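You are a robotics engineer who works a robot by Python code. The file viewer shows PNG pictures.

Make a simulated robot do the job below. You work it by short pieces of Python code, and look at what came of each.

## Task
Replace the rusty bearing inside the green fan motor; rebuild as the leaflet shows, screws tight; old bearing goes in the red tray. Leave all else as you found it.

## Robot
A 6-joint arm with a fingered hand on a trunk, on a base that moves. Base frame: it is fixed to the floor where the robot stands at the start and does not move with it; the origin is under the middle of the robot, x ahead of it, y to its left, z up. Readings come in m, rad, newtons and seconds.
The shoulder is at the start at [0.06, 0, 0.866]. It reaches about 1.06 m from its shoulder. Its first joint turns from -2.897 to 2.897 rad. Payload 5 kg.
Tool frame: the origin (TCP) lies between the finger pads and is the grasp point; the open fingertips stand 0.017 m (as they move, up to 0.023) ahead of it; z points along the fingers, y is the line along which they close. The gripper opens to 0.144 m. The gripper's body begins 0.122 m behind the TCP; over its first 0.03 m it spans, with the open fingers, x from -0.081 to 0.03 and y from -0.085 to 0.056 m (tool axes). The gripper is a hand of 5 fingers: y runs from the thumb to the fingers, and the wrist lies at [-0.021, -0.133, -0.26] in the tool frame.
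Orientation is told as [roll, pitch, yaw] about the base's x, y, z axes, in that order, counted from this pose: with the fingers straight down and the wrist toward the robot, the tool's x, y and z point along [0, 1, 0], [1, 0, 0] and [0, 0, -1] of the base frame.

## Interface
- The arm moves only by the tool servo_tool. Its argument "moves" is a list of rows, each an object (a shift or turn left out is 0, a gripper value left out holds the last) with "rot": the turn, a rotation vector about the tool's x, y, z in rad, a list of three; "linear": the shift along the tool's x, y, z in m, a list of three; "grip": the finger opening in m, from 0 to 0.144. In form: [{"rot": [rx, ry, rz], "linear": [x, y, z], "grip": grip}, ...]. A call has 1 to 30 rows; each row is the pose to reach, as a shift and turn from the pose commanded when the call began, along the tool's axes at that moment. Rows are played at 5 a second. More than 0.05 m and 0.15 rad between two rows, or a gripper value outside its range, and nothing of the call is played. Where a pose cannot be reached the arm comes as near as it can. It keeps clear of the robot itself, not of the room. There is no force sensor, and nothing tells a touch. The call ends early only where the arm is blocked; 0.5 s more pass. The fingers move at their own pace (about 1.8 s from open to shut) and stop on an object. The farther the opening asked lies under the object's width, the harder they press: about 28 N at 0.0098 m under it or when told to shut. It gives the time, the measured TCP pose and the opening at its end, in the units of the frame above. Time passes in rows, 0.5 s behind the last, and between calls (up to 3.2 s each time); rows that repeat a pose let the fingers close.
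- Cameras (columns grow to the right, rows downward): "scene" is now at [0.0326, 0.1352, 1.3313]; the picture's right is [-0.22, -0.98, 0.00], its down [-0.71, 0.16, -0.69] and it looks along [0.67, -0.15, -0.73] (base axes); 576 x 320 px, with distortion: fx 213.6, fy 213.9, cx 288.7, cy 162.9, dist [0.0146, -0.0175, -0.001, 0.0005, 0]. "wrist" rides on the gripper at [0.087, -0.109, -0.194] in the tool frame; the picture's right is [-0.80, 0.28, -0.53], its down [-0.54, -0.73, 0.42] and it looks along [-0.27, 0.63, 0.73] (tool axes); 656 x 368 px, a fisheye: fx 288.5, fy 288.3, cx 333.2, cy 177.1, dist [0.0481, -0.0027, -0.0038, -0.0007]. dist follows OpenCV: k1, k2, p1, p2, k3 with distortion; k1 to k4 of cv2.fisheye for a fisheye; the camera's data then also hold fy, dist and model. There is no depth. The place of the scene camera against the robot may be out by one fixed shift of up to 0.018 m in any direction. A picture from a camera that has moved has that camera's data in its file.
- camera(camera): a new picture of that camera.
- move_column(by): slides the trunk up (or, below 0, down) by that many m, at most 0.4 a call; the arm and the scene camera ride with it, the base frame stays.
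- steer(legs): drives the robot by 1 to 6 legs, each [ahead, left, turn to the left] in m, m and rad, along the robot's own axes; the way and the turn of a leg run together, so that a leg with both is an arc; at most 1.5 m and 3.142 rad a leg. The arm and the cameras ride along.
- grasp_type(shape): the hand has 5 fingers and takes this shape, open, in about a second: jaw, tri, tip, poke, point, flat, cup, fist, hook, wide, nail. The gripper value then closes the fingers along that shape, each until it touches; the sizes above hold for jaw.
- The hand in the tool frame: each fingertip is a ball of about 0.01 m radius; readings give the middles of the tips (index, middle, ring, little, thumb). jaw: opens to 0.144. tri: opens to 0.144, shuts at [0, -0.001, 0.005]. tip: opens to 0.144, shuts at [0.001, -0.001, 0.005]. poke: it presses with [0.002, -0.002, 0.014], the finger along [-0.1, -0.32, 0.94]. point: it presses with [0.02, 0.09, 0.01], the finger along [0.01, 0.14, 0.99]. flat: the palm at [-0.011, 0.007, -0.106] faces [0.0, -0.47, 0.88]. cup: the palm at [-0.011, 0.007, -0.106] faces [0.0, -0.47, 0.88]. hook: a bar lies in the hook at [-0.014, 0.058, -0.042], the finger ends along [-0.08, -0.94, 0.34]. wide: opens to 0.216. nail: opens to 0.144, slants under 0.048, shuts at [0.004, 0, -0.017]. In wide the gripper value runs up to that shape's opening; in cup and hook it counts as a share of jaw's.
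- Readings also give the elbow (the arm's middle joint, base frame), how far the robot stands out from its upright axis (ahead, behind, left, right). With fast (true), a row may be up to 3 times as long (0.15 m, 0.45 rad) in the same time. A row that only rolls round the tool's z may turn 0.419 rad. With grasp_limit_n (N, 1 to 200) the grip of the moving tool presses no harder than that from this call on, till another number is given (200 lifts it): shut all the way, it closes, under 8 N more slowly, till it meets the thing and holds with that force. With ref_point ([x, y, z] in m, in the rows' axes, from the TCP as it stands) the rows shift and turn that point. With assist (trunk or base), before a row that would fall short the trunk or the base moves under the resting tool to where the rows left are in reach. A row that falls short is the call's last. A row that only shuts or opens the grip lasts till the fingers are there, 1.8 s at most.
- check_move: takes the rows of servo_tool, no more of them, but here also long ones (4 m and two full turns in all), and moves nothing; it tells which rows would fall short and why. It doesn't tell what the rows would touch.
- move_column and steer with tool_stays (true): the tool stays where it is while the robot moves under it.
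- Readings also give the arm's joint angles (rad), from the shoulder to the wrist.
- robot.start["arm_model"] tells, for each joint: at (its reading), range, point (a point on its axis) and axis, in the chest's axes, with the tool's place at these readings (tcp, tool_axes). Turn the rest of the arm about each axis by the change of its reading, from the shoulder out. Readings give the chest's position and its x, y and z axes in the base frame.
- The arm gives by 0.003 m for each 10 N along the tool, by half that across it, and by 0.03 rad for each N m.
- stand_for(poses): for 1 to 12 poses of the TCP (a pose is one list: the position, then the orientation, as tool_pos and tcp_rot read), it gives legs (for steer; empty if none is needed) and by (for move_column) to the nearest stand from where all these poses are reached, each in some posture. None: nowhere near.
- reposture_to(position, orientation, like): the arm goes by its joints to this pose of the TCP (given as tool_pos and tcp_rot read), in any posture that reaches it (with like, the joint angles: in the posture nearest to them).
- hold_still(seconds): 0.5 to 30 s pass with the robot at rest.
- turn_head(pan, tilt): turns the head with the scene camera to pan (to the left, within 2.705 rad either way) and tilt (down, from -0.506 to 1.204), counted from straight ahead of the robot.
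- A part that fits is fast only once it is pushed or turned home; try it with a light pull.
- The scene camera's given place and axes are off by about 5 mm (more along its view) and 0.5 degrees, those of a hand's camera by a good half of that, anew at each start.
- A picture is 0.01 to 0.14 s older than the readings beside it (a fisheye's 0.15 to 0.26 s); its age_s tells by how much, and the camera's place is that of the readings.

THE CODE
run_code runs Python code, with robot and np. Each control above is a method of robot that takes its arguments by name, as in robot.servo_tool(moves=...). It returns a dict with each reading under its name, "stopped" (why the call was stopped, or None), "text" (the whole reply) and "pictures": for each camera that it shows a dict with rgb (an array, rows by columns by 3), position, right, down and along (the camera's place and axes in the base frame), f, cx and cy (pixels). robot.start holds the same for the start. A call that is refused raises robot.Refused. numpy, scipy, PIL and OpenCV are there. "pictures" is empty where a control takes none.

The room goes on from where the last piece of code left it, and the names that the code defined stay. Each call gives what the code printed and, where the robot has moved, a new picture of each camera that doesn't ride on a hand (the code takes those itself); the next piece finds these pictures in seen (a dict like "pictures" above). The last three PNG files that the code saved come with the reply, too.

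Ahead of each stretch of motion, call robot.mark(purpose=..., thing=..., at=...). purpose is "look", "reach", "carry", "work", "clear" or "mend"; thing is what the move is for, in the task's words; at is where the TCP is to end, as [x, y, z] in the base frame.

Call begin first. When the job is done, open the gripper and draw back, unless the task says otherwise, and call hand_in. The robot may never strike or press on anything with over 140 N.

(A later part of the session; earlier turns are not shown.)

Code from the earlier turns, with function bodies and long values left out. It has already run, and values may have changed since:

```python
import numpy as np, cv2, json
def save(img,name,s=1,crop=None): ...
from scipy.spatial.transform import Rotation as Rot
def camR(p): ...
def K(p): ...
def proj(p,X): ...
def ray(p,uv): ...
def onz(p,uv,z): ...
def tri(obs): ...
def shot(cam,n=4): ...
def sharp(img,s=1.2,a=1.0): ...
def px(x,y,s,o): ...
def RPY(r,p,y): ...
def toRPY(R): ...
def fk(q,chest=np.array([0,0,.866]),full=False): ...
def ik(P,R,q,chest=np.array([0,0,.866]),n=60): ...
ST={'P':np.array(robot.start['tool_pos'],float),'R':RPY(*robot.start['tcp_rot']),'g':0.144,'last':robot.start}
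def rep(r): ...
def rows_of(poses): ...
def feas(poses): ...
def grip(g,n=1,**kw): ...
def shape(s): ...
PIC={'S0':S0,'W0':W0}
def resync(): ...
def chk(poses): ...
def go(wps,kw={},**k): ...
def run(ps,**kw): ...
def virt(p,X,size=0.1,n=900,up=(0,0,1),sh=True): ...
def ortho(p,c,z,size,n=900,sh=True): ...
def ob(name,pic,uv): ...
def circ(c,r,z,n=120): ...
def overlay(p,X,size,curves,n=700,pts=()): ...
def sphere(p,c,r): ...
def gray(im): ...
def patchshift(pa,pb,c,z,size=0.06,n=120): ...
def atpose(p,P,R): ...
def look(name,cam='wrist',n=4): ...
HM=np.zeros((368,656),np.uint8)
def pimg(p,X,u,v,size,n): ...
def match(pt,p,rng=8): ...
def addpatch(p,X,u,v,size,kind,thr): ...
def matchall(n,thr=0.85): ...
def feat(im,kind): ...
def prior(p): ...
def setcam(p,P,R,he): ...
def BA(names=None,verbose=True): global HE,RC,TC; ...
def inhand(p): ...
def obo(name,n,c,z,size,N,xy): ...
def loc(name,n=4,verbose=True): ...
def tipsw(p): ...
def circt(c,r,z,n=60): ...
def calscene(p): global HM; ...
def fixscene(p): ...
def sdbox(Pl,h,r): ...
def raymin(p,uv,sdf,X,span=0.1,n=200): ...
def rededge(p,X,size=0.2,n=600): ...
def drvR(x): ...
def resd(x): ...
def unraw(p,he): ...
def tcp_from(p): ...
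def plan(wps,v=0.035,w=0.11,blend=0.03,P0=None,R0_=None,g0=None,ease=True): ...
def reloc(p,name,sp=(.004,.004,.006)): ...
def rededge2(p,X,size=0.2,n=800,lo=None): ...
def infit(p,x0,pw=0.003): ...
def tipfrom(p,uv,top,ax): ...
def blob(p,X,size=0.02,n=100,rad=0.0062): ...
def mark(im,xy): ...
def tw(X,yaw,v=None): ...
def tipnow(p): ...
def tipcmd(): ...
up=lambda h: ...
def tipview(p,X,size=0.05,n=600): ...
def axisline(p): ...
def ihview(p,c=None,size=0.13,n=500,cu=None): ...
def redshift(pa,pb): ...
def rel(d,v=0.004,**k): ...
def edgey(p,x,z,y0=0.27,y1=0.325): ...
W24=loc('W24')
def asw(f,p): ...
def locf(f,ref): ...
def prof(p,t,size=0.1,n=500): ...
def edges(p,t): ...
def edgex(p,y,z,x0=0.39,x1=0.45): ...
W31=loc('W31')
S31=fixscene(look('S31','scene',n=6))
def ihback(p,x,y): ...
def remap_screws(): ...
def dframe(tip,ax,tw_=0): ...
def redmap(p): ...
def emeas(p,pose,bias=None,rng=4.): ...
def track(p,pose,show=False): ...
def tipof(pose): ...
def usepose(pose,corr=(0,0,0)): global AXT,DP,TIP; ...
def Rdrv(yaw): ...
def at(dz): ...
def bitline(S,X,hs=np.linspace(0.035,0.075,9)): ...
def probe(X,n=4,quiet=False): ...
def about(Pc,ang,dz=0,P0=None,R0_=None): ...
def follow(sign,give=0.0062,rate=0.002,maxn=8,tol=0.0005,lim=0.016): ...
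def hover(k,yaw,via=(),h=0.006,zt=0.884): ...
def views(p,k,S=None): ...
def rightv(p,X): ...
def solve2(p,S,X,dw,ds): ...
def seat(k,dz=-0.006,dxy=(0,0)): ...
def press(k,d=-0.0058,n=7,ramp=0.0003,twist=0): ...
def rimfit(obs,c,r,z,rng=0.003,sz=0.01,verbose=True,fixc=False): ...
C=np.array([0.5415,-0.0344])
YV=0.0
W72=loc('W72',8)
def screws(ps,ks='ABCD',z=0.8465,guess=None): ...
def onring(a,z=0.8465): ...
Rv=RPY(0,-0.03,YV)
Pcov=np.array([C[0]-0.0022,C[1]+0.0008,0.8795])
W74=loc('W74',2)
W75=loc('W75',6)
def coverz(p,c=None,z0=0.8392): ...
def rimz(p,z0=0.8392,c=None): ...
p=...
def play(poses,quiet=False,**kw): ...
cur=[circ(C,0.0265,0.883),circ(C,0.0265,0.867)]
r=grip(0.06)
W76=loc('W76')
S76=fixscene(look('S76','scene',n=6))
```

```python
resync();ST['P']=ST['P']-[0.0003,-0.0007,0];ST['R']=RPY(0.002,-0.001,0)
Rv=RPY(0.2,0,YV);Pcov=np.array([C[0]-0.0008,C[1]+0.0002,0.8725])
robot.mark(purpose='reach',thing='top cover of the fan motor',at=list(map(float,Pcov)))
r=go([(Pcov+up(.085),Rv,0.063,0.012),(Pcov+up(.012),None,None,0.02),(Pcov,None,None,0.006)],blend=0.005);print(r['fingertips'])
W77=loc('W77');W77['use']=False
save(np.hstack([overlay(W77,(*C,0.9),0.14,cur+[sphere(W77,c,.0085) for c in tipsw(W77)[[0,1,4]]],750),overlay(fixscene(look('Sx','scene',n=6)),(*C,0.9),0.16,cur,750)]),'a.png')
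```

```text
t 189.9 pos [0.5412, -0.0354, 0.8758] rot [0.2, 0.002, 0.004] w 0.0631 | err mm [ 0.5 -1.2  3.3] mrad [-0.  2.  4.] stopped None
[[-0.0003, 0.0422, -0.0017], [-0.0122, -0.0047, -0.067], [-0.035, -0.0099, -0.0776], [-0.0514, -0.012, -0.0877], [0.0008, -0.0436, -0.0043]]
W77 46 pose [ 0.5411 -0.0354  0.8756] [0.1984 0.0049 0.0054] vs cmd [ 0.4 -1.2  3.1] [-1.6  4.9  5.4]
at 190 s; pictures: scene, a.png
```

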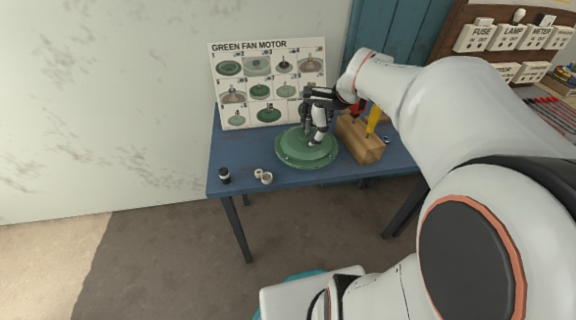

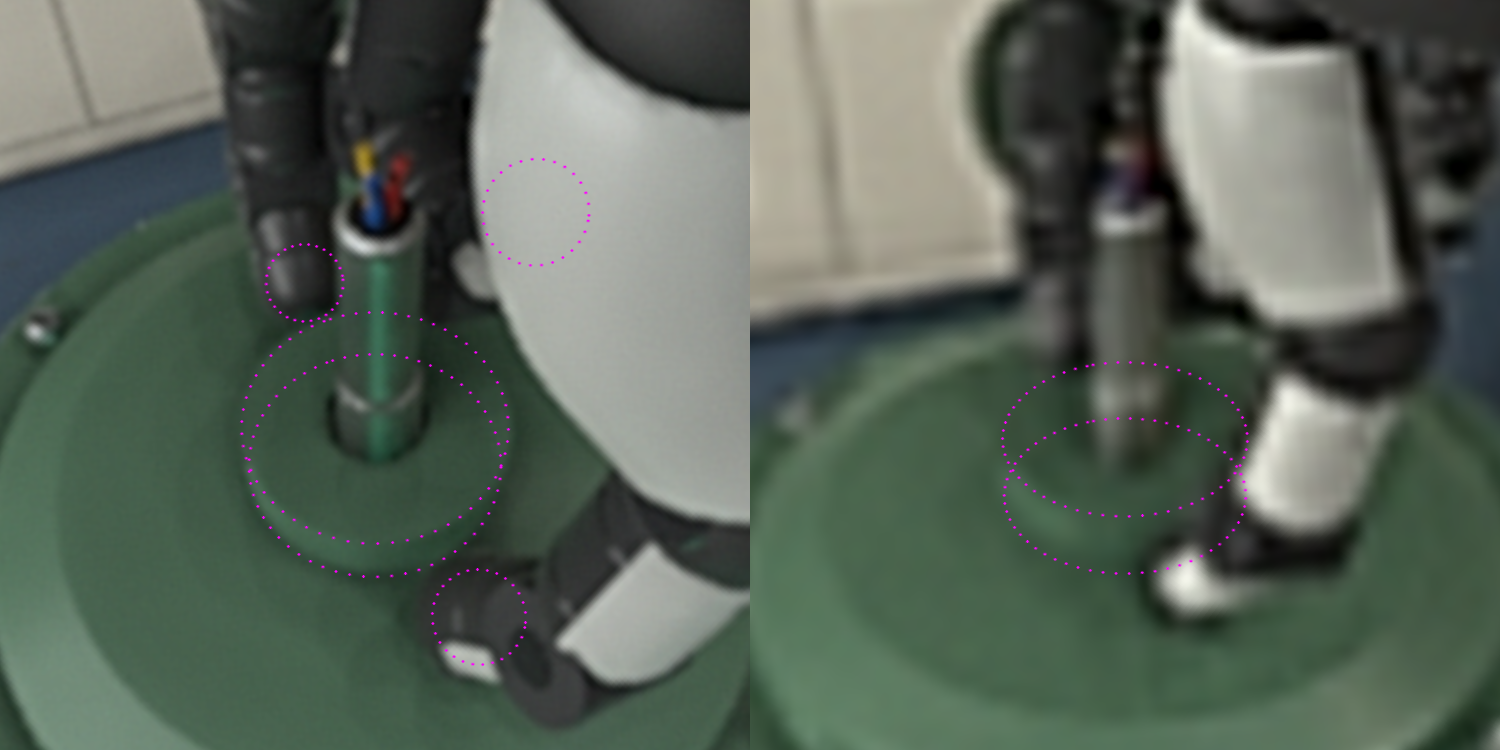

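```python
P=ST['P']+[0,0.0008,0]
r=play([(P-up(.001),Rv,0.058),(P-up(.003),Rv,0.053),(P-up(.004),Rv,0.049),(P-up(.004),Rv,0.03)],grasp_limit_n=14);print(r['fingertips'])
W78=loc('W78',6);W78['use']=False;print('tips',tipsw(W78)[[0,4]],rimz(W78))
save(np.hstack([overlay(W78,(*C,0.89),0.12,cur+[sphere(W78,c,.0085) for c in tipsw(W78)[[0,4]]],750),overlay(fixscene(look('Sx','scene',n=6)),(*C,0.9),0.16,cur,750)]),'a.png')
```

```text
t 191.3 pos [0.5408, -0.0354, 0.8717] rot [0.198, 0.004, 0.004] w 0.0578 | err mm [ 0.1 -2.   3.2] mrad [-2.  4.  4.] stopped None
[[0.0008, 0.0341, -0.0063], [-0.0118, -0.0052, -0.082], [-0.034, -0.0082, -0.0924], [-0.051, -0.0092, -0.0993], [0.0008, -0.0338, -0.0093]]
W78 47 pose [ 0.5413 -0.0352  0.8721] [0.1966 0.0048 0.0042] vs cmd [ 0.6 -1.8  3.6] [-3.4  4.8  4.2]
tips [[ 0.5755 -0.0355  0.8783]
 [ 0.5076 -0.0364  0.8816]] [ 0.5417 -0.0346  0.8393]
at 191 s; pictures: scene, a.png
```

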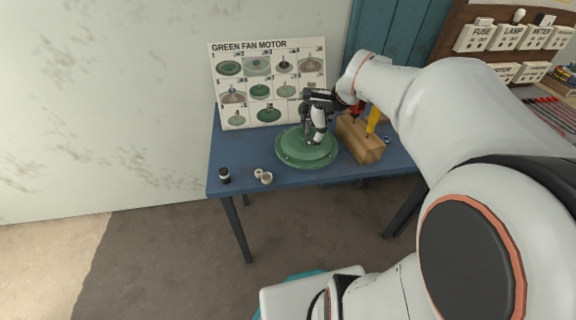

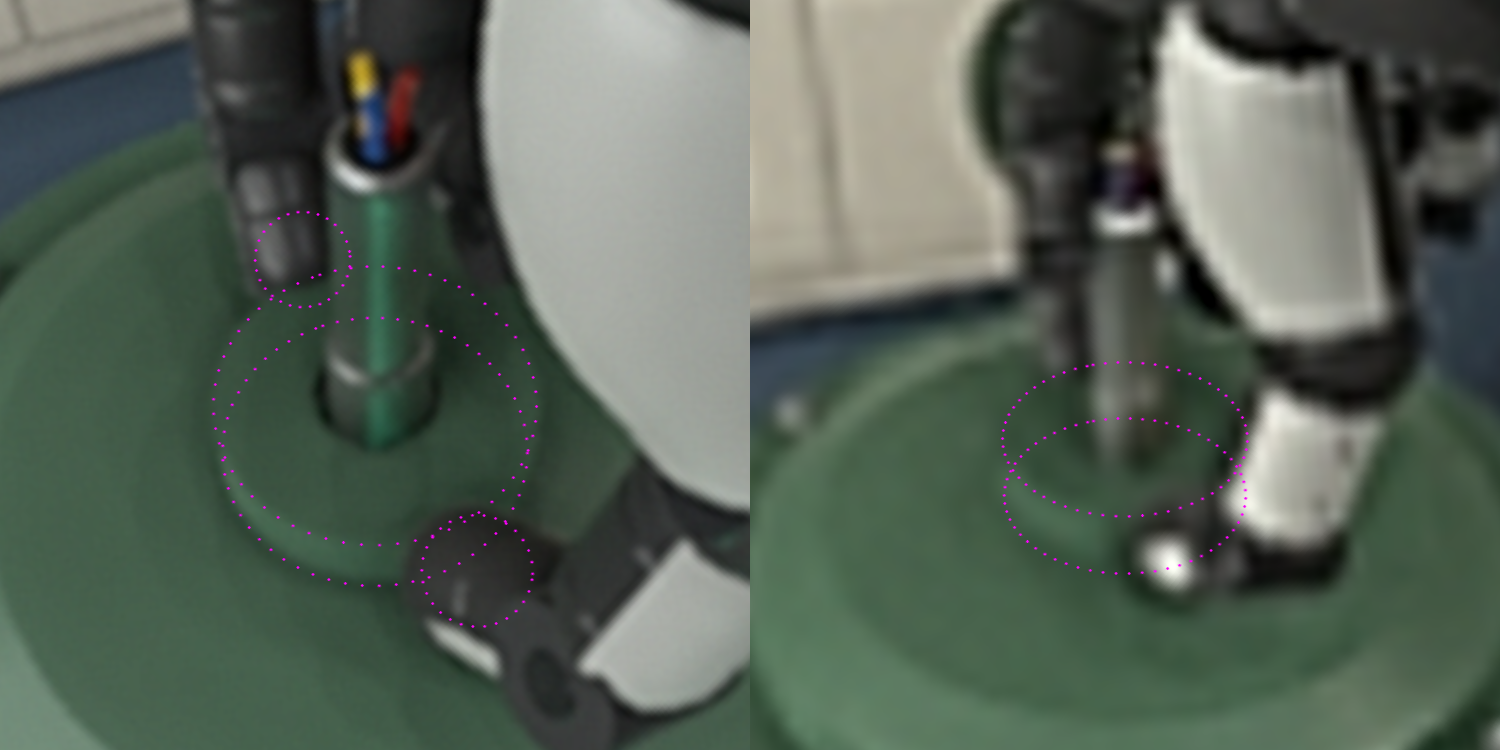

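```python
Rv=RPY(0.2,-0.055,YV);P=ST['P']+[-0.0005,0.0003,-0.0012]
r=play([(ST['P'],ST['R'],0.057)]);print(r['fingertips'])
r=play([(P+up(.0005),RPY(0.2,-0.03,YV),None),(P,Rv,None),(P,Rv,None)]);print(r['fingertips'])
p=loc('Wt',2);p['use']=False;print('tips',tipsw(p)[[0,4]])
r=play([(P-up(.001),Rv,0.051),(P-up(.001),Rv,0.03),(P-up(.001),Rv,0.03),(P-up(.001),Rv,0.03)],grasp_limit_n=14);print(r['fingertips'])
W78=loc('W78',6);W78['use']=False;print('tips',tipsw(W78)[[0,4]],rimz(W78))
save(np.hstack([overlay(W78,(*C,0.89),0.12,cur+[sphere(W78,c,.0085) for c in tipsw(W78)[[0,4]]],750),overlay(fixscene(look('Sx','scene',n=6)),(*C,0.9),0.16,cur,750)]),'a.png')
```

```text
t 192.0 pos [0.5411, -0.0354, 0.8716] rot [0.198, 0.0, 0.004] w 0.0568 | err mm [ 0.4 -2.   3.1] mrad [-2. -0.  4.] stopped None
[[0.0013, 0.0347, -0.0067], [-0.0118, -0.0052, -0.082], [-0.0339, -0.0077, -0.0914], [-0.052, -0.0094, -0.0992], [0.0009, -0.0355, -0.0088]]
t 193.1 pos [0.5403, -0.0355, 0.872] rot [0.199, -0.051, -0.001] w 0.0572 | err mm [ 0.1 -2.4  4.7] mrad [-1.  4. -1.] stopped None
[[0.0008, 0.0359, -0.0064], [-0.0118, -0.0052, -0.082], [-0.0339, -0.0077, -0.0914], [-0.052, -0.0094, -0.0992], [0.0009, -0.0347, -0.0096]]
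Wt 47 pose [ 0.5407 -0.0353  0.8721] [ 0.1994 -0.0489 -0.0011] vs cmd [ 0.5 -2.2  4.8] [-0.6  6.1 -1.2]
tips [[ 0.5763 -0.0358  0.8803]
 [ 0.5056 -0.0363  0.88  ]]
t 194.3 pos [0.54, -0.0354, 0.8701] rot [0.202, -0.055, -0.003] w 0.0554 | err mm [-0.2 -2.3  3.8] mrad [ 2. -0. -3.] stopped None
[[0.0007, 0.0349, -0.0086], [-0.0127, -0.0039, -0.0819], [-0.0354, -0.0083, -0.0917], [-0.0526, -0.0078, -0.1004], [0.0005, -0.034, -0.0117]]
W78 46 pose [ 0.5414 -0.0349  0.8699] [ 0.1999 -0.0534 -0.0015] vs cmd [ 1.2 -1.8  3.6] [-0.1  1.6 -1.5]
tips [[ 0.5758 -0.036   0.8803]
 [ 0.5068 -0.0367  0.8796]] [ 0.5416 -0.0346  0.8398]
at 194 s; pictures: scene, a.png
```

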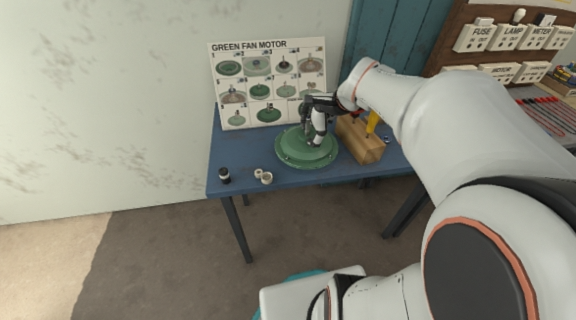

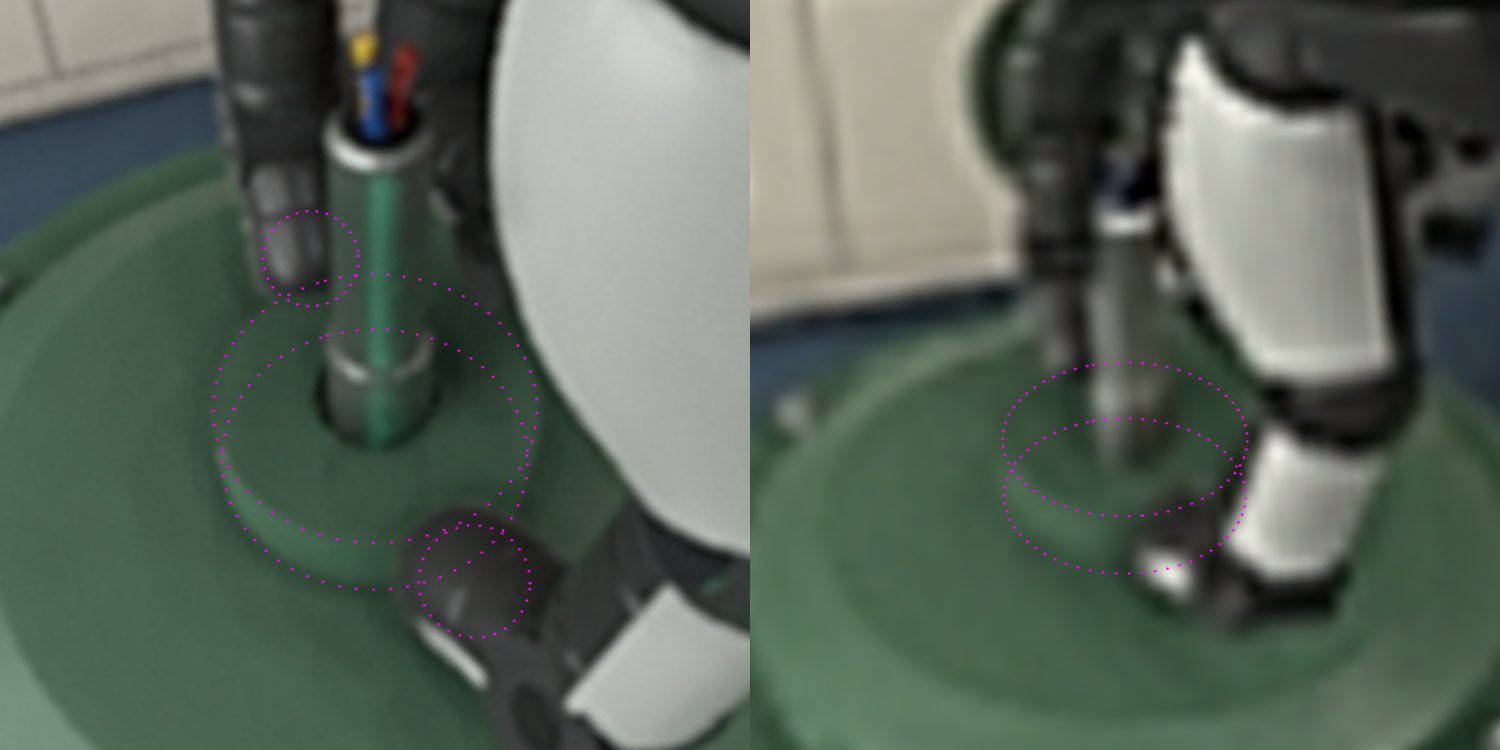

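```python
robot.mark(purpose='work',thing='top cover: lift off',at=list(map(float,ST['P']+up(.01))))
for dz in (0.004,0.002,0.002,0.002):
    r=play([(ST['P']+up(dz*.6),Rv,None)]+[(ST['P']+up(dz),Rv,None)]*2);p=loc('Wt',3,verbose=False);p['use']=False
    t=tipsw(p)[[0,4]];rz=rimz(p);print('  give',np.round((p['pose'][0]-ST['P'])*1000,1),'tips',t.ravel(),'rim',rz)
    if t[0,0]-t[1,0]<0.064: break
save(np.hstack([sharp(q['rgb'])[140:368,170:400] for q in (W78,p)]),'a.png',3.3)
```

```text
t 195.3 pos [0.5413, -0.0359, 0.8753] rot [0.2, -0.06, 0.002] w 0.0522 | err mm [ 1.1 -2.8  5. ] mrad [ 0. -5.  2.] stopped None
  give [ 0.9 -1.3  4.6] tips [ 0.5718 -0.0337  0.8878  0.5084 -0.0358  0.8873] rim [ 0.5415 -0.0347  0.8394]
at 195 s; pictures: scene, a.png
```

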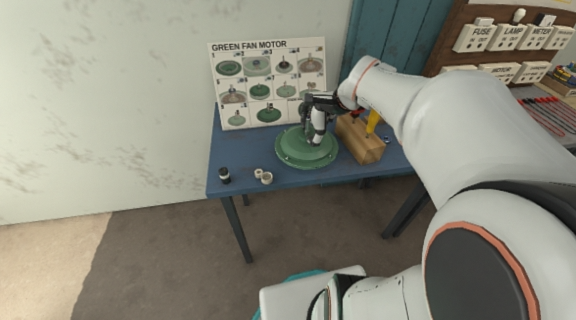

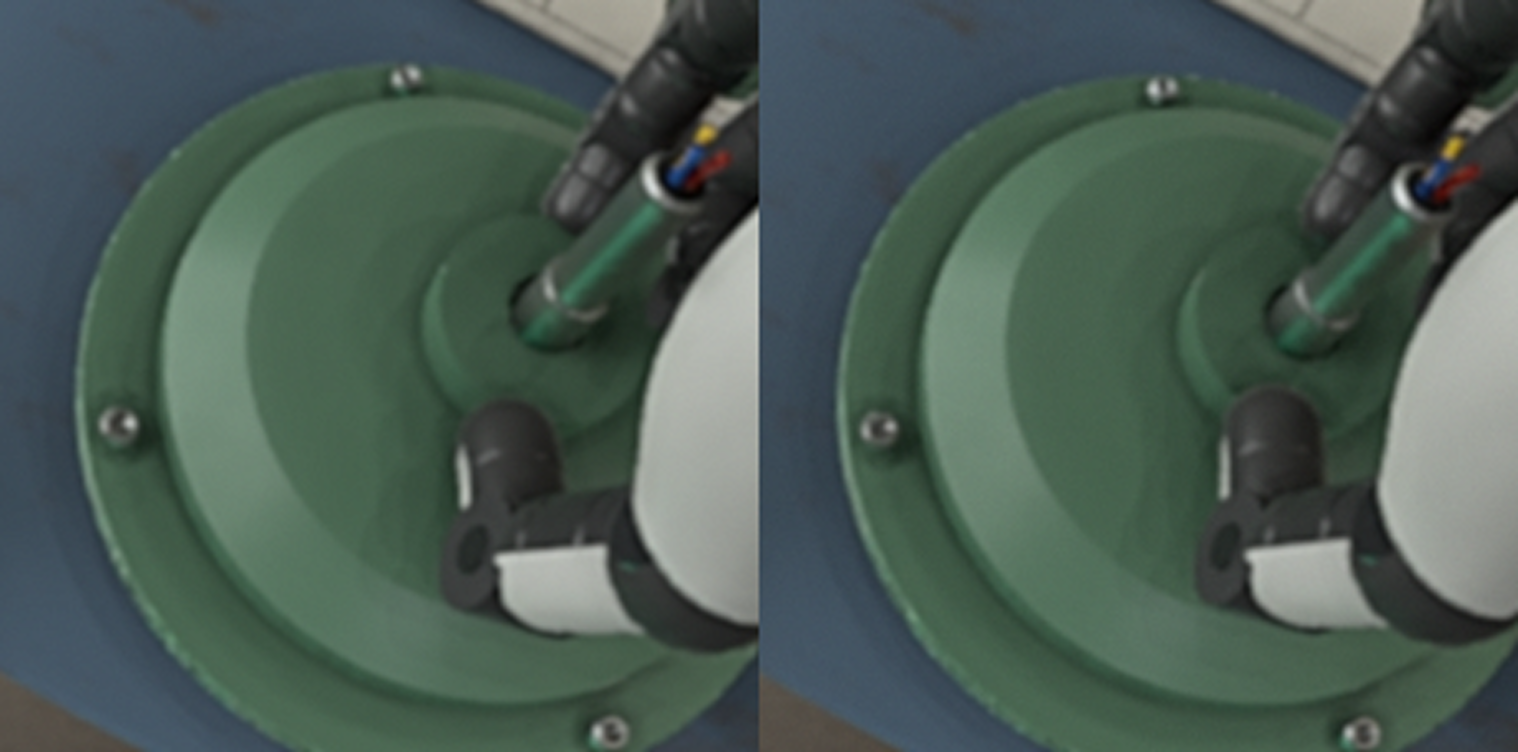

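```python
robot.mark(purpose='mend',thing='top cover: grip the hub with the tripod',at=[0.5405,-0.0338,0.8825])
r=play([(ST['P']+up(.002),Rv,0.066)],grasp_limit_n=200)
r=go([((0.5400,-0.0335,0.915),RPY(0.2,-0.03,0),0.085)],v=0.015)
shape('tri')
Rv=RPY(0,-0.025,YV)
r=go([((0.5398,-0.0335,0.90),Rv,0.07,0.004),((0.5398,-0.0335,0.888),None,0.066,0.006)],w=0.06,blend=0.0)
r=play([(ST['P'],Rv,0.066)])
p=loc('Wt',3);p['use']=False;print(r['fingertips'],tipsw(p)[[0,1,4]])
```

```text
t 196.0 pos [0.5406, -0.0356, 0.8747] rot [0.199, -0.054, -0.002] w 0.0542 | err mm [ 0.4 -2.5  2.4] mrad [-1.  1. -2.] stopped None
t 197.6 pos [0.5398, -0.0339, 0.9165] rot [0.2, -0.027, -0.001] w 0.084 | err mm [-0.2 -0.4  1.5] mrad [ 0.  3. -1.] stopped None
t 198.5 pos [0.54, -0.0339, 0.9163] rot [0.202, -0.027, -0.001] w 0.1345 | err mm [ 0.  -0.4  1.3] mrad [ 2.  3. -1.] stopped None
[[0.0124, 0.0798, 0.0049], [-0.0126, 0.0739, 0.0058], [-0.0354, -0.0108, -0.0791], [-0.0511, -0.0108, -0.0886], [0.0002, -0.0815, 0.0026]]
t 200.8 pos [0.5394, -0.0341, 0.8903] rot [0.001, -0.029, 0.0] w 0.0657 | err mm [-0.4 -0.6  2.3] mrad [ 1. -4.  0.] stopped None
t 201.1 pos [0.5394, -0.0341, 0.8904] rot [0.001, -0.029, 0.0] w 0.0658 | err mm [-0.4 -0.6  2.4] mrad [ 1. -4.  0.] stopped None
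Wt 41 pose [ 0.5404 -0.0348  0.8892] [ 0.0017 -0.0271  0.    ] vs cmd [ 0.6 -1.3  1.2] [ 1.7 -2.1  0.1]
[[0.0119, 0.0434, 0.0056], [-0.0119, 0.0431, 0.0053], [-0.0354, -0.0108, -0.0791], [-0.0509, -0.0121, -0.0882], [-0.0003, -0.0441, 0.0049]] [[ 0.5839 -0.0229  0.8847]
 [ 0.5836 -0.0467  0.885 ]
 [ 0.4964 -0.0351  0.8831]]
at 201 s; pictures: scene
```

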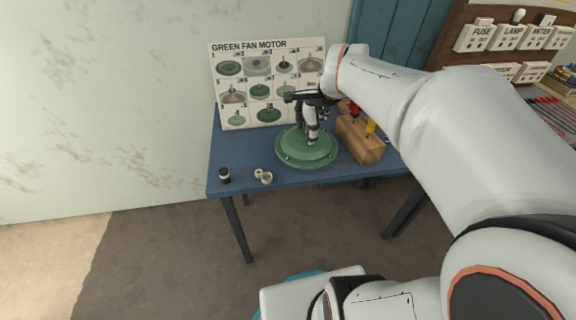

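```python
def st(tag,n=3):
    p=loc('Wt',n,verbose=False);p['use']=False;t=tipsw(p)[[0,1,4]];rz=rimz(p)
    print('  ',tag,'give',np.round((p['pose'][0]-ST['P'])*1000,1),'drot',np.round(Rot.from_matrix(p['pose'][1]@ST['R'].T).as_rotvec()*1000),'tip r',np.round(np.linalg.norm(t[:,:2]-rz[:2],axis=1)*1000,1),'z',np.round(t[:,2],4),'rim',rz);return p
P=np.array([0.5400,-0.0331,0.8812])
r=play([(P+up(.003),Rv,0.062),(P,Rv,0.06),(P,Rv,0.06),(P,Rv,0.06)]);p=st('down')
r=play([(P,Rv,0.038)],grasp_limit_n=20);p=st('shut')
r=play([(P,Rv,0.038)]*4);p=st('held')
save(overlay(p,(*C,0.88),0.1,cur+[sphere(p,c,.0085) for c in tipsw(p)[[0,1,4]]],750),'a.png')
```

```text
t 202.4 pos [0.5396, -0.0346, 0.8827] rot [0.001, -0.029, 0.0] w 0.0599 | err mm [-0.4 -1.5  1.5] mrad [ 1. -4.  0.] stopped None
   down give [ 0.1 -0.9  2. ] drot [ 2. -2.  0.] tip r [41.1 41.7 42.5] z [0.8784 0.8793 0.8789] rim [ 0.5408 -0.0343  0.8389]
t 203.5 pos [0.5393, -0.0333, 0.8837] rot [0.003, -0.023, 0.001] w 0.0462 | err mm [-0.7 -0.2  2.5] mrad [3. 2. 1.] stopped None
   shut give [-0.3 -1.1  2.3] drot [2. 2. 1.] tip r [34.7 34.8 34.5] z [0.8789 0.8789 0.8786] rim [ 0.5407 -0.0344  0.8391]
t 204.4 pos [0.5392, -0.0333, 0.8837] rot [0.003, -0.025, 0.001] w 0.0457 | err mm [-0.8 -0.2  2.5] mrad [3. 0. 1.] stopped None
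   held give [-0.3 -1.   2.4] drot [3. 1. 0.] tip r [34.5 34.7 34.6] z [0.879  0.8791 0.8786] rim [ 0.5408 -0.0343  0.8392]
at 204 s; pictures: scene, a.png
```

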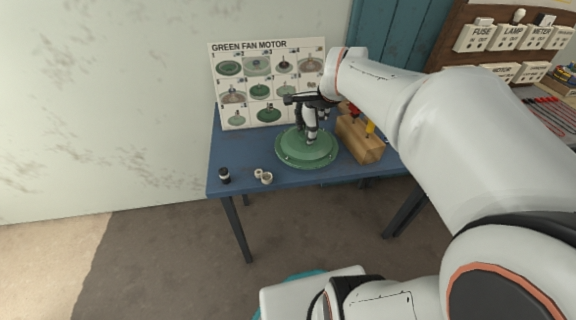

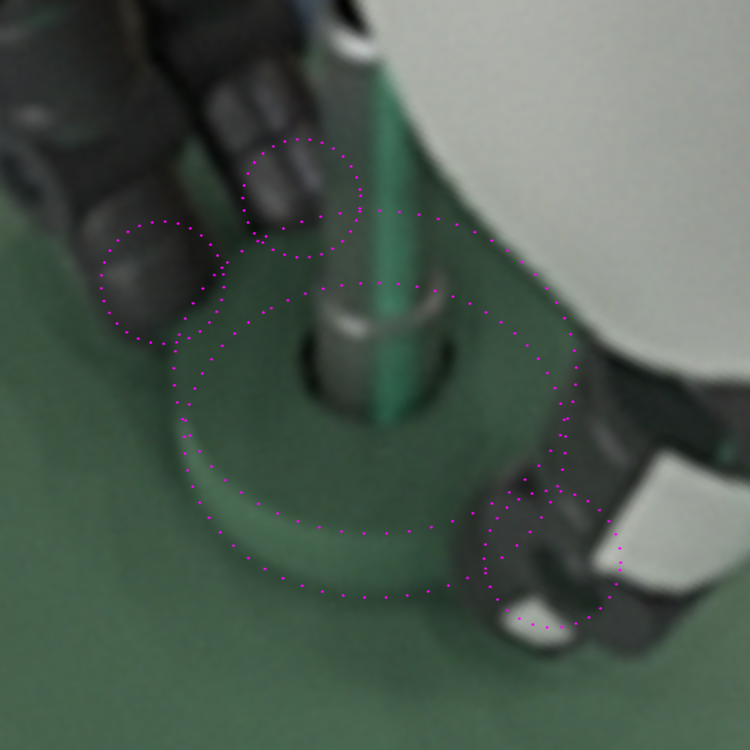

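```python
print(ST['P'],toRPY(ST['R']),ST['g'])
p=look('w_now','wrist')
s=look('s_now','scene')
```

```text
[ 0.54   -0.0331  0.8812] [ 0.    -0.025  0.   ] 0.038
at 204 s; pictures: none, as the robot has not moved
```

```python
p=st('rest')
save(p['rgb'],'a.png',2)
s=look('s_now','scene')
save(s['rgb'],'b.png',2)
im,_,_=virt(s,[0.541,-0.034,0.85],0.35,900);save(im,'c.png')
```

```text
rest give [-0.3 -1.   2.4] drot [3. 1. 0.] tip r [34.4 34.5 34.8] z [0.8791 0.8791 0.8787] rim [ 0.541  -0.0343  0.8393]
at 204 s; pictures: a.png, b.png, c.png
```

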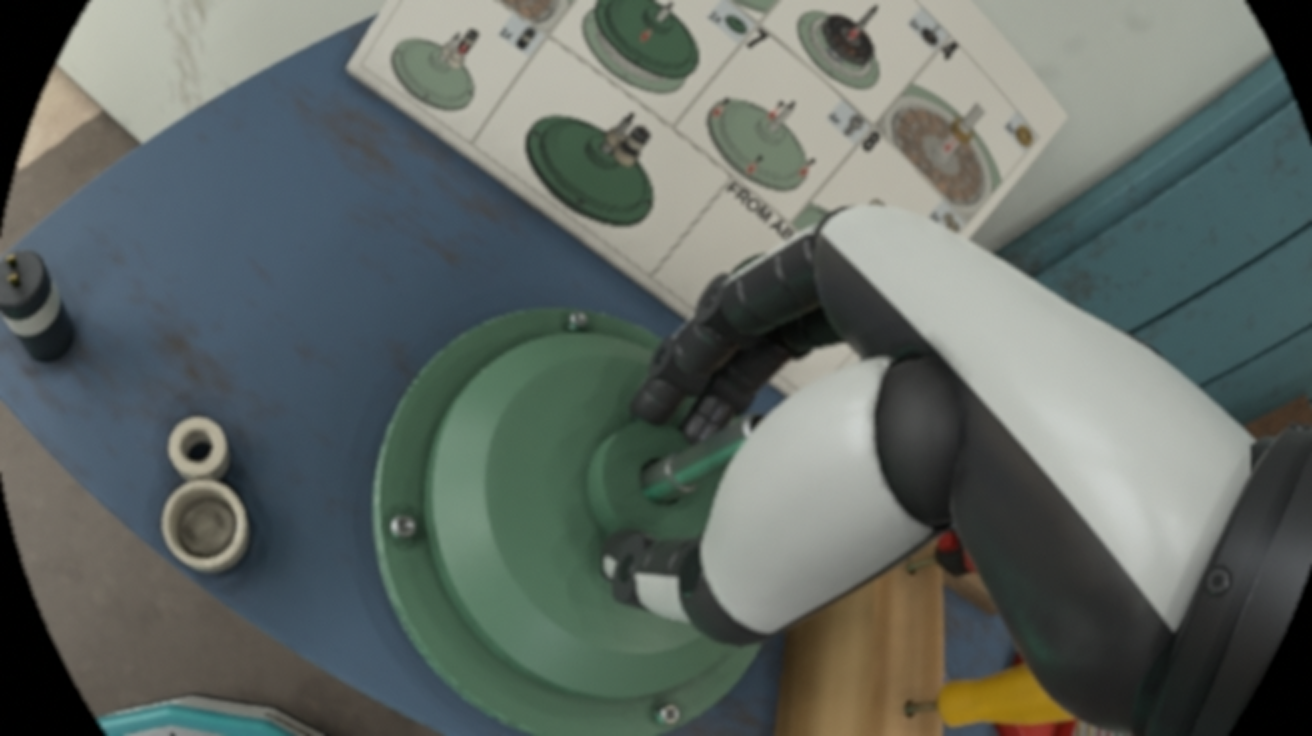

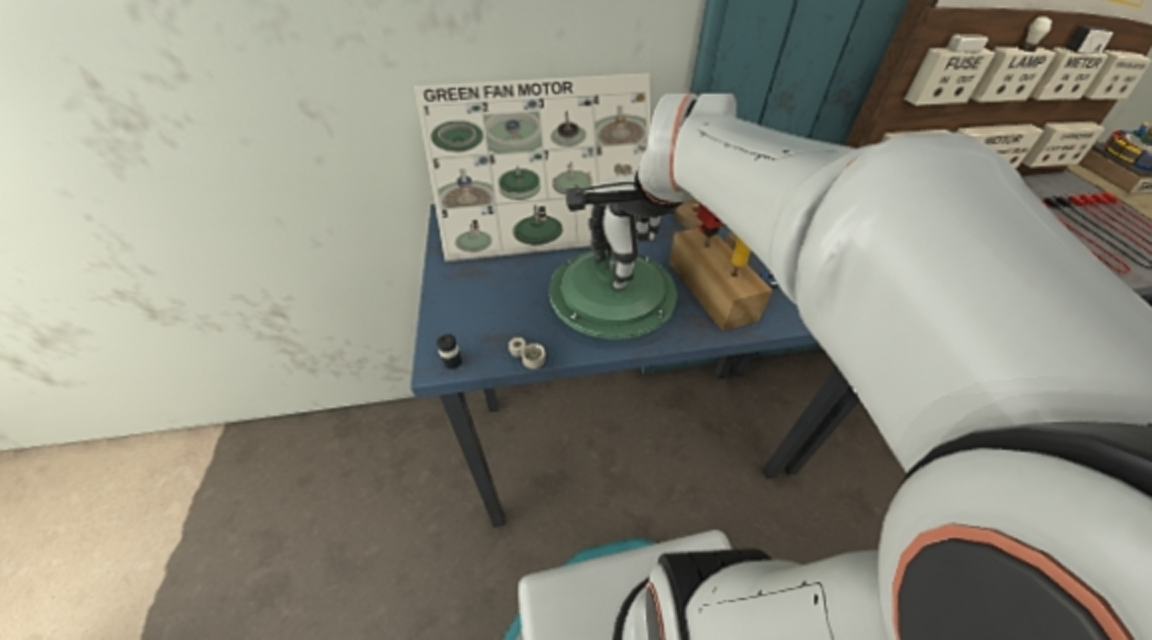

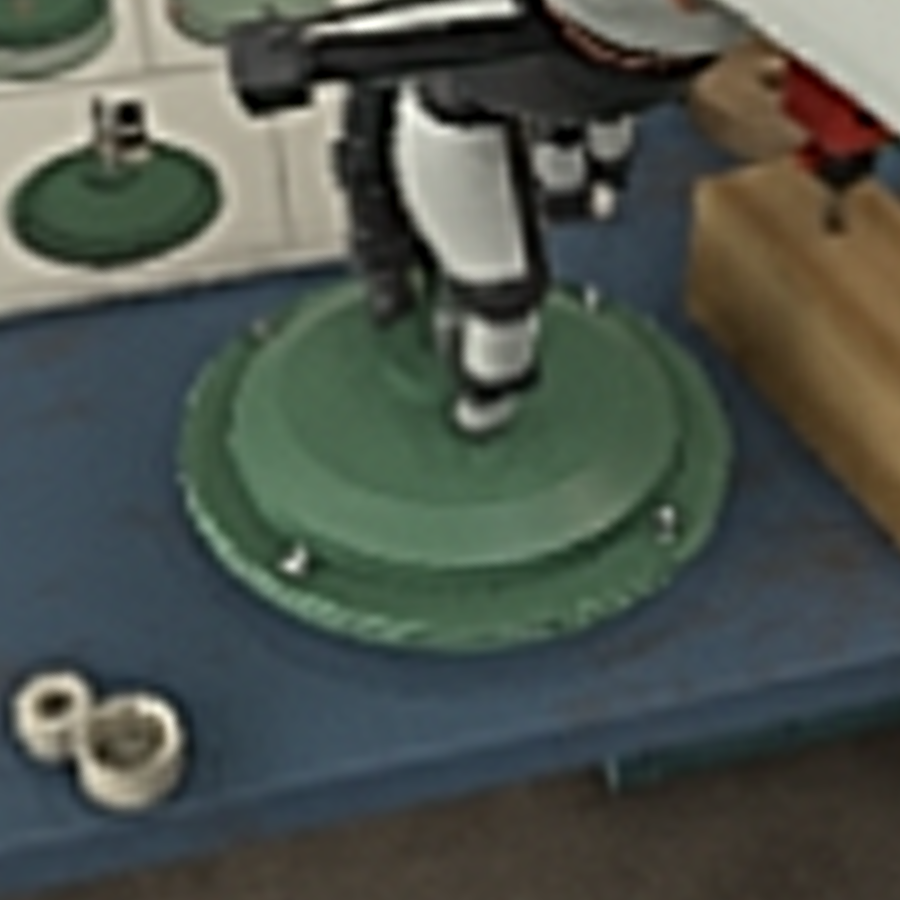

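```python
robot.mark(purpose='work',thing='top cover of the green fan motor',at=[0.54,-0.0331,0.887])
rel([0,0,0.003],v=0.002)
p=st('+3')
print(ST['last']['gripper_width'])
save(p['rgb'],'a.png',2)
```

```text
t 205.7 pos [0.5408, -0.035, 0.8957] rot [0.0, -0.03, -0.002] w 0.0374 | err mm [ 0.8 -1.9 11.5] mrad [-0. -5. -2.] stopped None
   +3 give [ 0.5 -2.7 10.4] drot [ 1. -7. -2.] tip r [26.7 31.5 23.4] z [0.8905 0.8904 0.8916] rim [ 0.541  -0.0341  0.8399]
0.0374
at 206 s; pictures: scene, a.png
```

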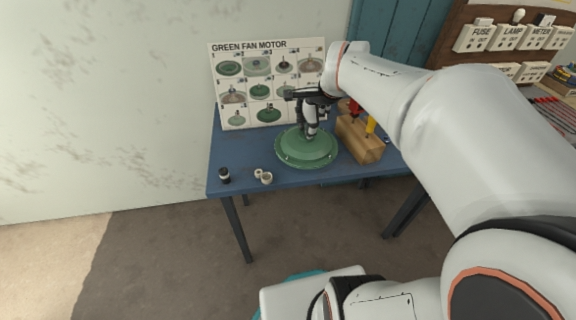

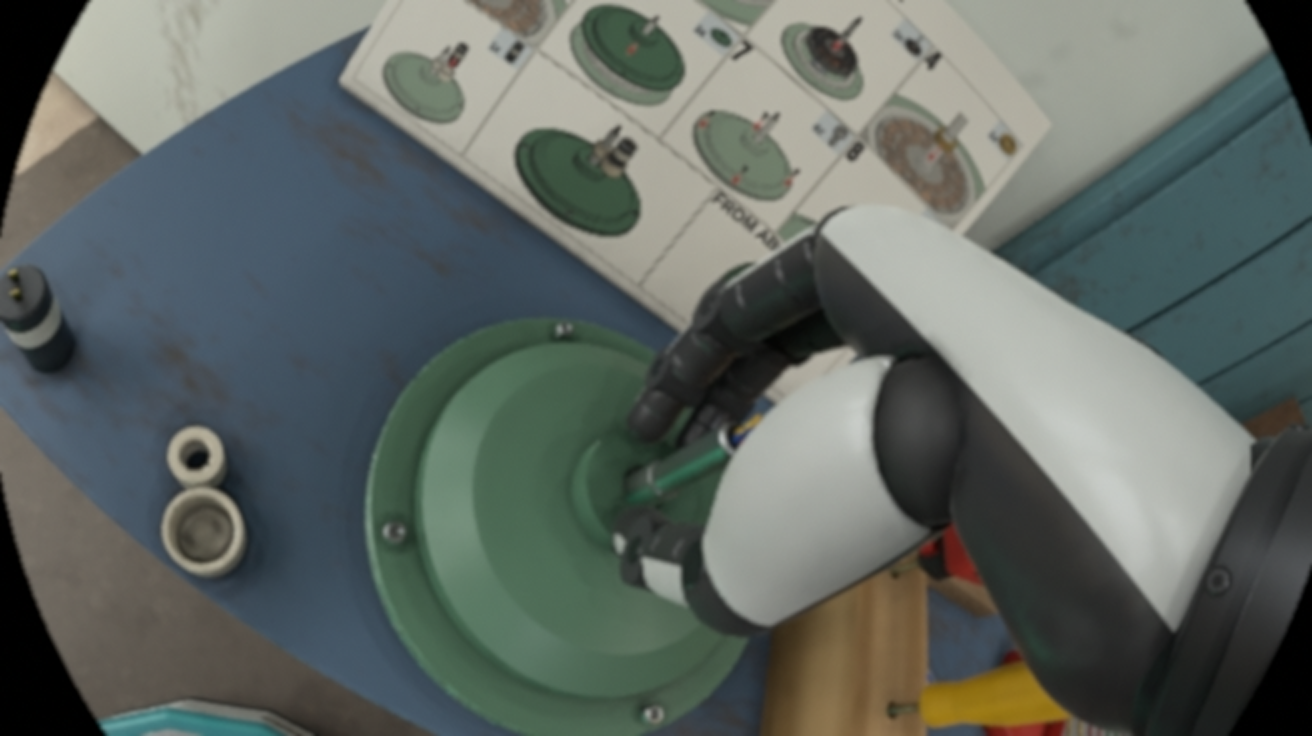

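```python
p=st('now',6)
print(p['tips'])
im0=overlay(p,[0.541,-0.0344,0.875],0.11,[],n=800)
im1=overlay(p,[0.541,-0.0344,0.875],0.11,cur,n=800,pts=tipsw(p)[[0,1,4]])
save(np.hstack([im0,im1]),'a.png')
print(list(PIC.keys()))
```

```text
now give [ 0.5 -2.7 10.4] drot [ 1. -7. -2.] tip r [26.6 31.5 23.5] z [0.8905 0.8904 0.8917] rim [ 0.5411 -0.034   0.8399]
[[ 0.0119  0.025   0.0049]
 [-0.013   0.0283  0.0051]
 [-0.0361 -0.0068 -0.0907]
 [-0.0519 -0.0095 -0.0983]
 [ 0.0001 -0.0229  0.0022]]
['S0', 'W0', 'W1', 'S1', 'W2', 'S2', 'W3', 'W4', 'W5', 'W6', 'W7', 'W8', 'W9', 'W10', 'W11', 'W12', 'W13', 'W14', 'W15', 'W16', 'W17', 'S17', 'W18', 'S18', 'W19', 'S19', 'W20', 'W21', 'W22', 'S22', 'W23', 'S23', 'W24', 'S24', 'W25', 'S25', 'W26', 'W27', 'W28', 'W29', 'S29', 'W30', 'W31', 'S31', 'W32', 'S32', 'W33', 'S33', 'W34', 'S34', 'W35', 'S35', 'W36', 'S36', 'W41', 'W42', 'W43', 'W44', 'W45', 'W46', 'W47', 'W48', 'W49', 'Sx', 'W50', 'W51', 'W52', 'W53', 'W54', 'W55', 'W56', 'W57', 'W58', 'W59', 'W60', 'W61', 'W62', 'W63', 'W64', 'W65', 'W66', 'W67', 'W68', 'W69', 'W70', 'W71', 'W72', 'W73', 'S73', 'W74', 'W75', 'Wt', 'W76', 'S76', 'W77', 'W78', 'w_now', 's_now']
at 206 s; pictures: a.png
```

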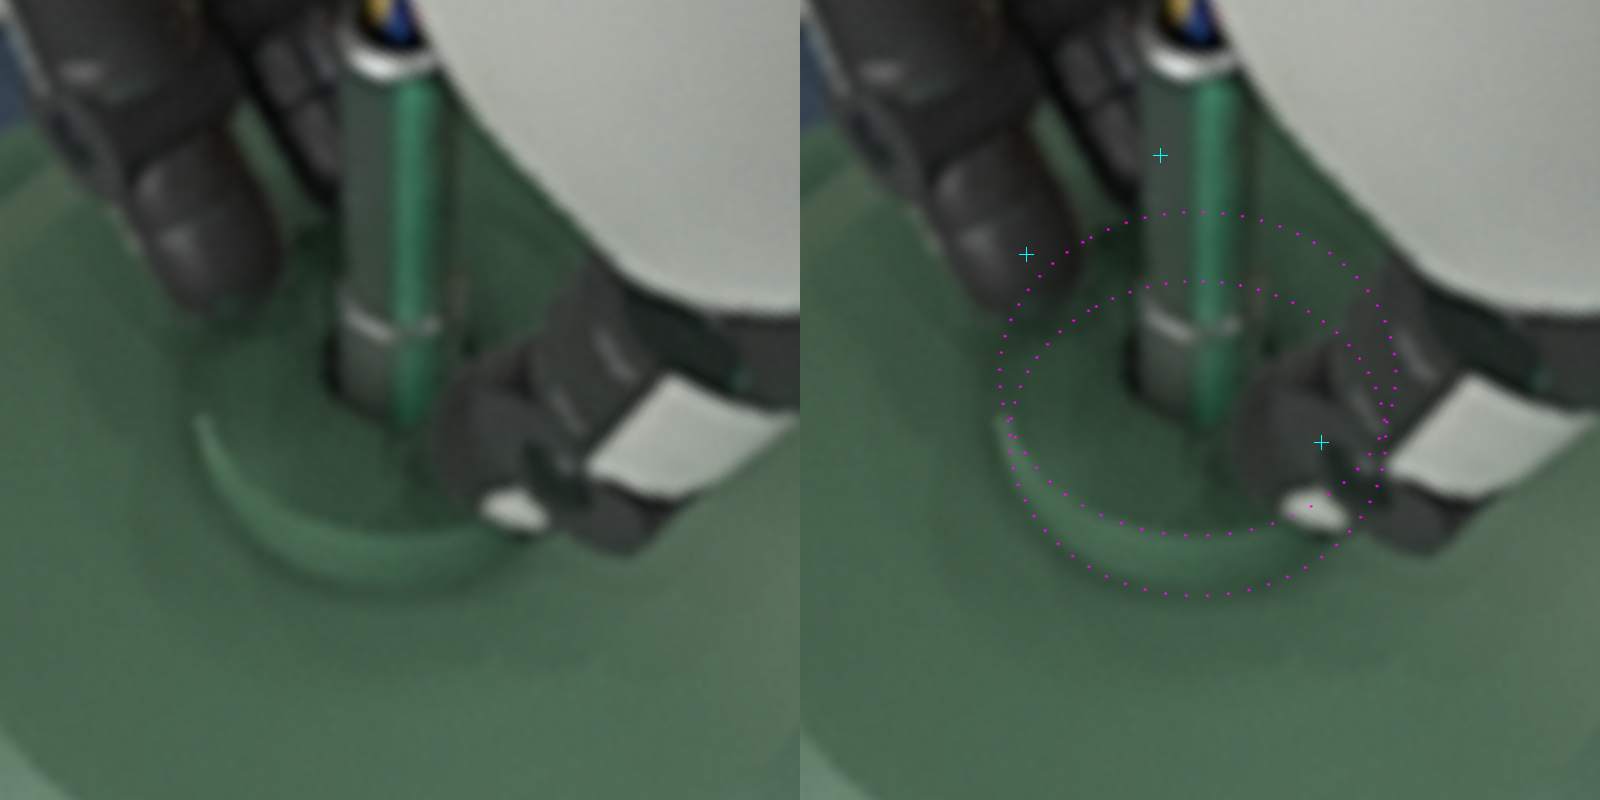

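```python
H0=np.array([0.541,-0.0344,0.875])
L=[]
for k,p in PIC.items():
    if not k.startswith('W'): continue
    d=p['position']-H0;el=np.degrees(np.arcsin(d[2]/np.linalg.norm(d)));uv=proj(p,H0)[0]
    vis=5<uv[0]<650 and 5<uv[1]<362 and not HM[int(uv[1]),int(uv[0])]
    if vis: L.append((round(el),k,round(np.linalg.norm(d),3),round(np.degrees(np.arctan2(d[1],d[0]))),uv.round()))
for l in sorted(L,key=lambda l:l[0]): print(l)
```

```text
(37, 'W31', np.float64(0.229), 91, array([246.,  28.]))
(37, 'W32', np.float64(0.23), 86, array([261.,  43.]))
(37, 'W33', np.float64(0.23), 84, array([266.,  47.]))
(49, 'W0', np.float64(0.448), -159, array([206.,  99.]))
(50, 'W56', np.float64(0.394), 106, array([291., 211.]))
(51, 'W1', np.float64(0.444), -164, array([217., 118.]))
(51, 'W20', np.float64(0.375), 85, array([261., 320.]))
(51, 'W21', np.float64(0.373), 85, array([261., 322.]))
(51, 'W22', np.float64(0.373), 85, array([262., 323.]))
(51, 'W26', np.float64(0.376), 85, array([262., 322.]))
(51, 'W27', np.float64(0.374), 85, array([262., 323.]))
(51, 'W28', np.float64(0.375), 85, array([263., 322.]))
(51, 'W29', np.float64(0.373), 85, array([262., 324.]))
(51, 'W54', np.float64(0.404), 107, array([287., 210.]))
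(51, 'W55', np.float64(0.399), 106, array([289., 211.]))
(51, 'W57', np.float64(0.397), 106, array([291., 211.]))
(52, 'W19', np.float64(0.375), 85, array([260., 322.]))
(52, 'W25', np.float64(0.379), 85, array([255., 321.]))
(52, 'W30', np.float64(0.383), 85, array([256., 321.]))
(53, 'W18', np.float64(0.378), 85, array([255., 322.]))
(53, 'W34', np.float64(0.386), 84, array([252., 322.]))
(53, 'W36', np.float64(0.375), 85, array([267., 323.]))
(53, 'W41', np.float64(0.376), 84, array([265., 324.]))
(53, 'W42', np.float64(0.376), 84, array([265., 324.]))
(53, 'W43', np.float64(0.373), 85, array([267., 323.]))
(53, 'W44', np.float64(0.373), 85, array([268., 323.]))
(53, 'W45', np.float64(0.373), 84, array([268., 323.]))
(54, 'W35', np.float64(0.379), 84, array([264., 324.]))
(55, 'W46', np.float64(0.364), 92, array([258., 329.]))
(59, 'W47', np.float64(0.351), 106, array([233., 334.]))
(59, 'W48', np.float64(0.351), 106, array([232., 334.]))
(59, 'W50', np.float64(0.353), 106, array([231., 333.]))
(59, 'W51', np.float64(0.35), 107, array([231., 333.]))
(59, 'W52', np.float64(0.35), 107, array([232., 332.]))
(61, 'W49', np.float64(0.375), 106, array([220., 330.]))
(61, 'W53', np.float64(0.368), 107, array([223., 330.]))
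(64, 'W59', np.float64(0.342), 131, array([196., 179.]))
(64, 'W60', np.float64(0.337), 131, array([199., 178.]))
(64, 'W61', np.float64(0.34), 131, array([197., 179.]))
(64, 'W62', np.float64(0.34), 131, array([197., 179.]))
(65, 'W58', np.float64(0.346), 131, array([193., 180.]))
(65, 'W69', np.float64(0.294), -141, array([121., 125.]))
(65, 'W70', np.float64(0.294), -142, array([122., 124.]))
(65, 'W76', np.float64(0.328), 142, array([278., 263.]))
(66, 'W3', np.float64(0.288), 144, array([263., 241.]))
(66, 'W4', np.float64(0.286), 144, array([263., 241.]))
(68, 'W2', np.float64(0.404), 154, array([251., 247.]))
(68, 'W5', np.float64(0.314), 144, array([253., 247.]))
(69, 'W8', np.float64(0.339), 142, array([249., 255.]))
(69, 'W15', np.float64(0.281), -150, array([ 97., 136.]))
(69, 'W16', np.float64(0.276), -150, array([ 98., 135.]))
(70, 'W68', np.float64(0.359), -140, array([110., 147.]))
(74, 'W17', np.float64(0.357), -149, array([ 88., 161.]))
(75, 'W63', np.float64(0.326), 80, array([167., 292.]))
(75, 'W64', np.float64(0.321), 82, array([165., 289.]))
(75, 'W65', np.float64(0.314), 82, array([166., 290.]))
(75, 'W66', np.float64(0.317), 82, array([165., 290.]))
(75, 'W67', np.float64(0.316), 82, array([165., 290.]))
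(78, 'W14', np.float64(0.353), -151, array([ 75., 180.]))
at 206 s; pictures: none, as the robot has not moved
```

```python
ims=[]
for k in ['W31','W33']:
    p=PIC[k]
    ims.append(np.hstack([overlay(p,H0,0.11,[],n=700),overlay(p,H0,0.11,cur,n=700)]))
save(np.vstack(ims),'a.png')
save(overlay(PIC['W33'],[0.541,-0.0,0.85],0.26,[],n=1100),'b.png')
save(np.hstack([overlay(PIC['W56'],H0,0.11,[],n=700),overlay(PIC['W56'],H0,0.11,cur,n=700)]),'c.png')
```

```text
at 206 s; pictures: a.png, b.png, c.png
```

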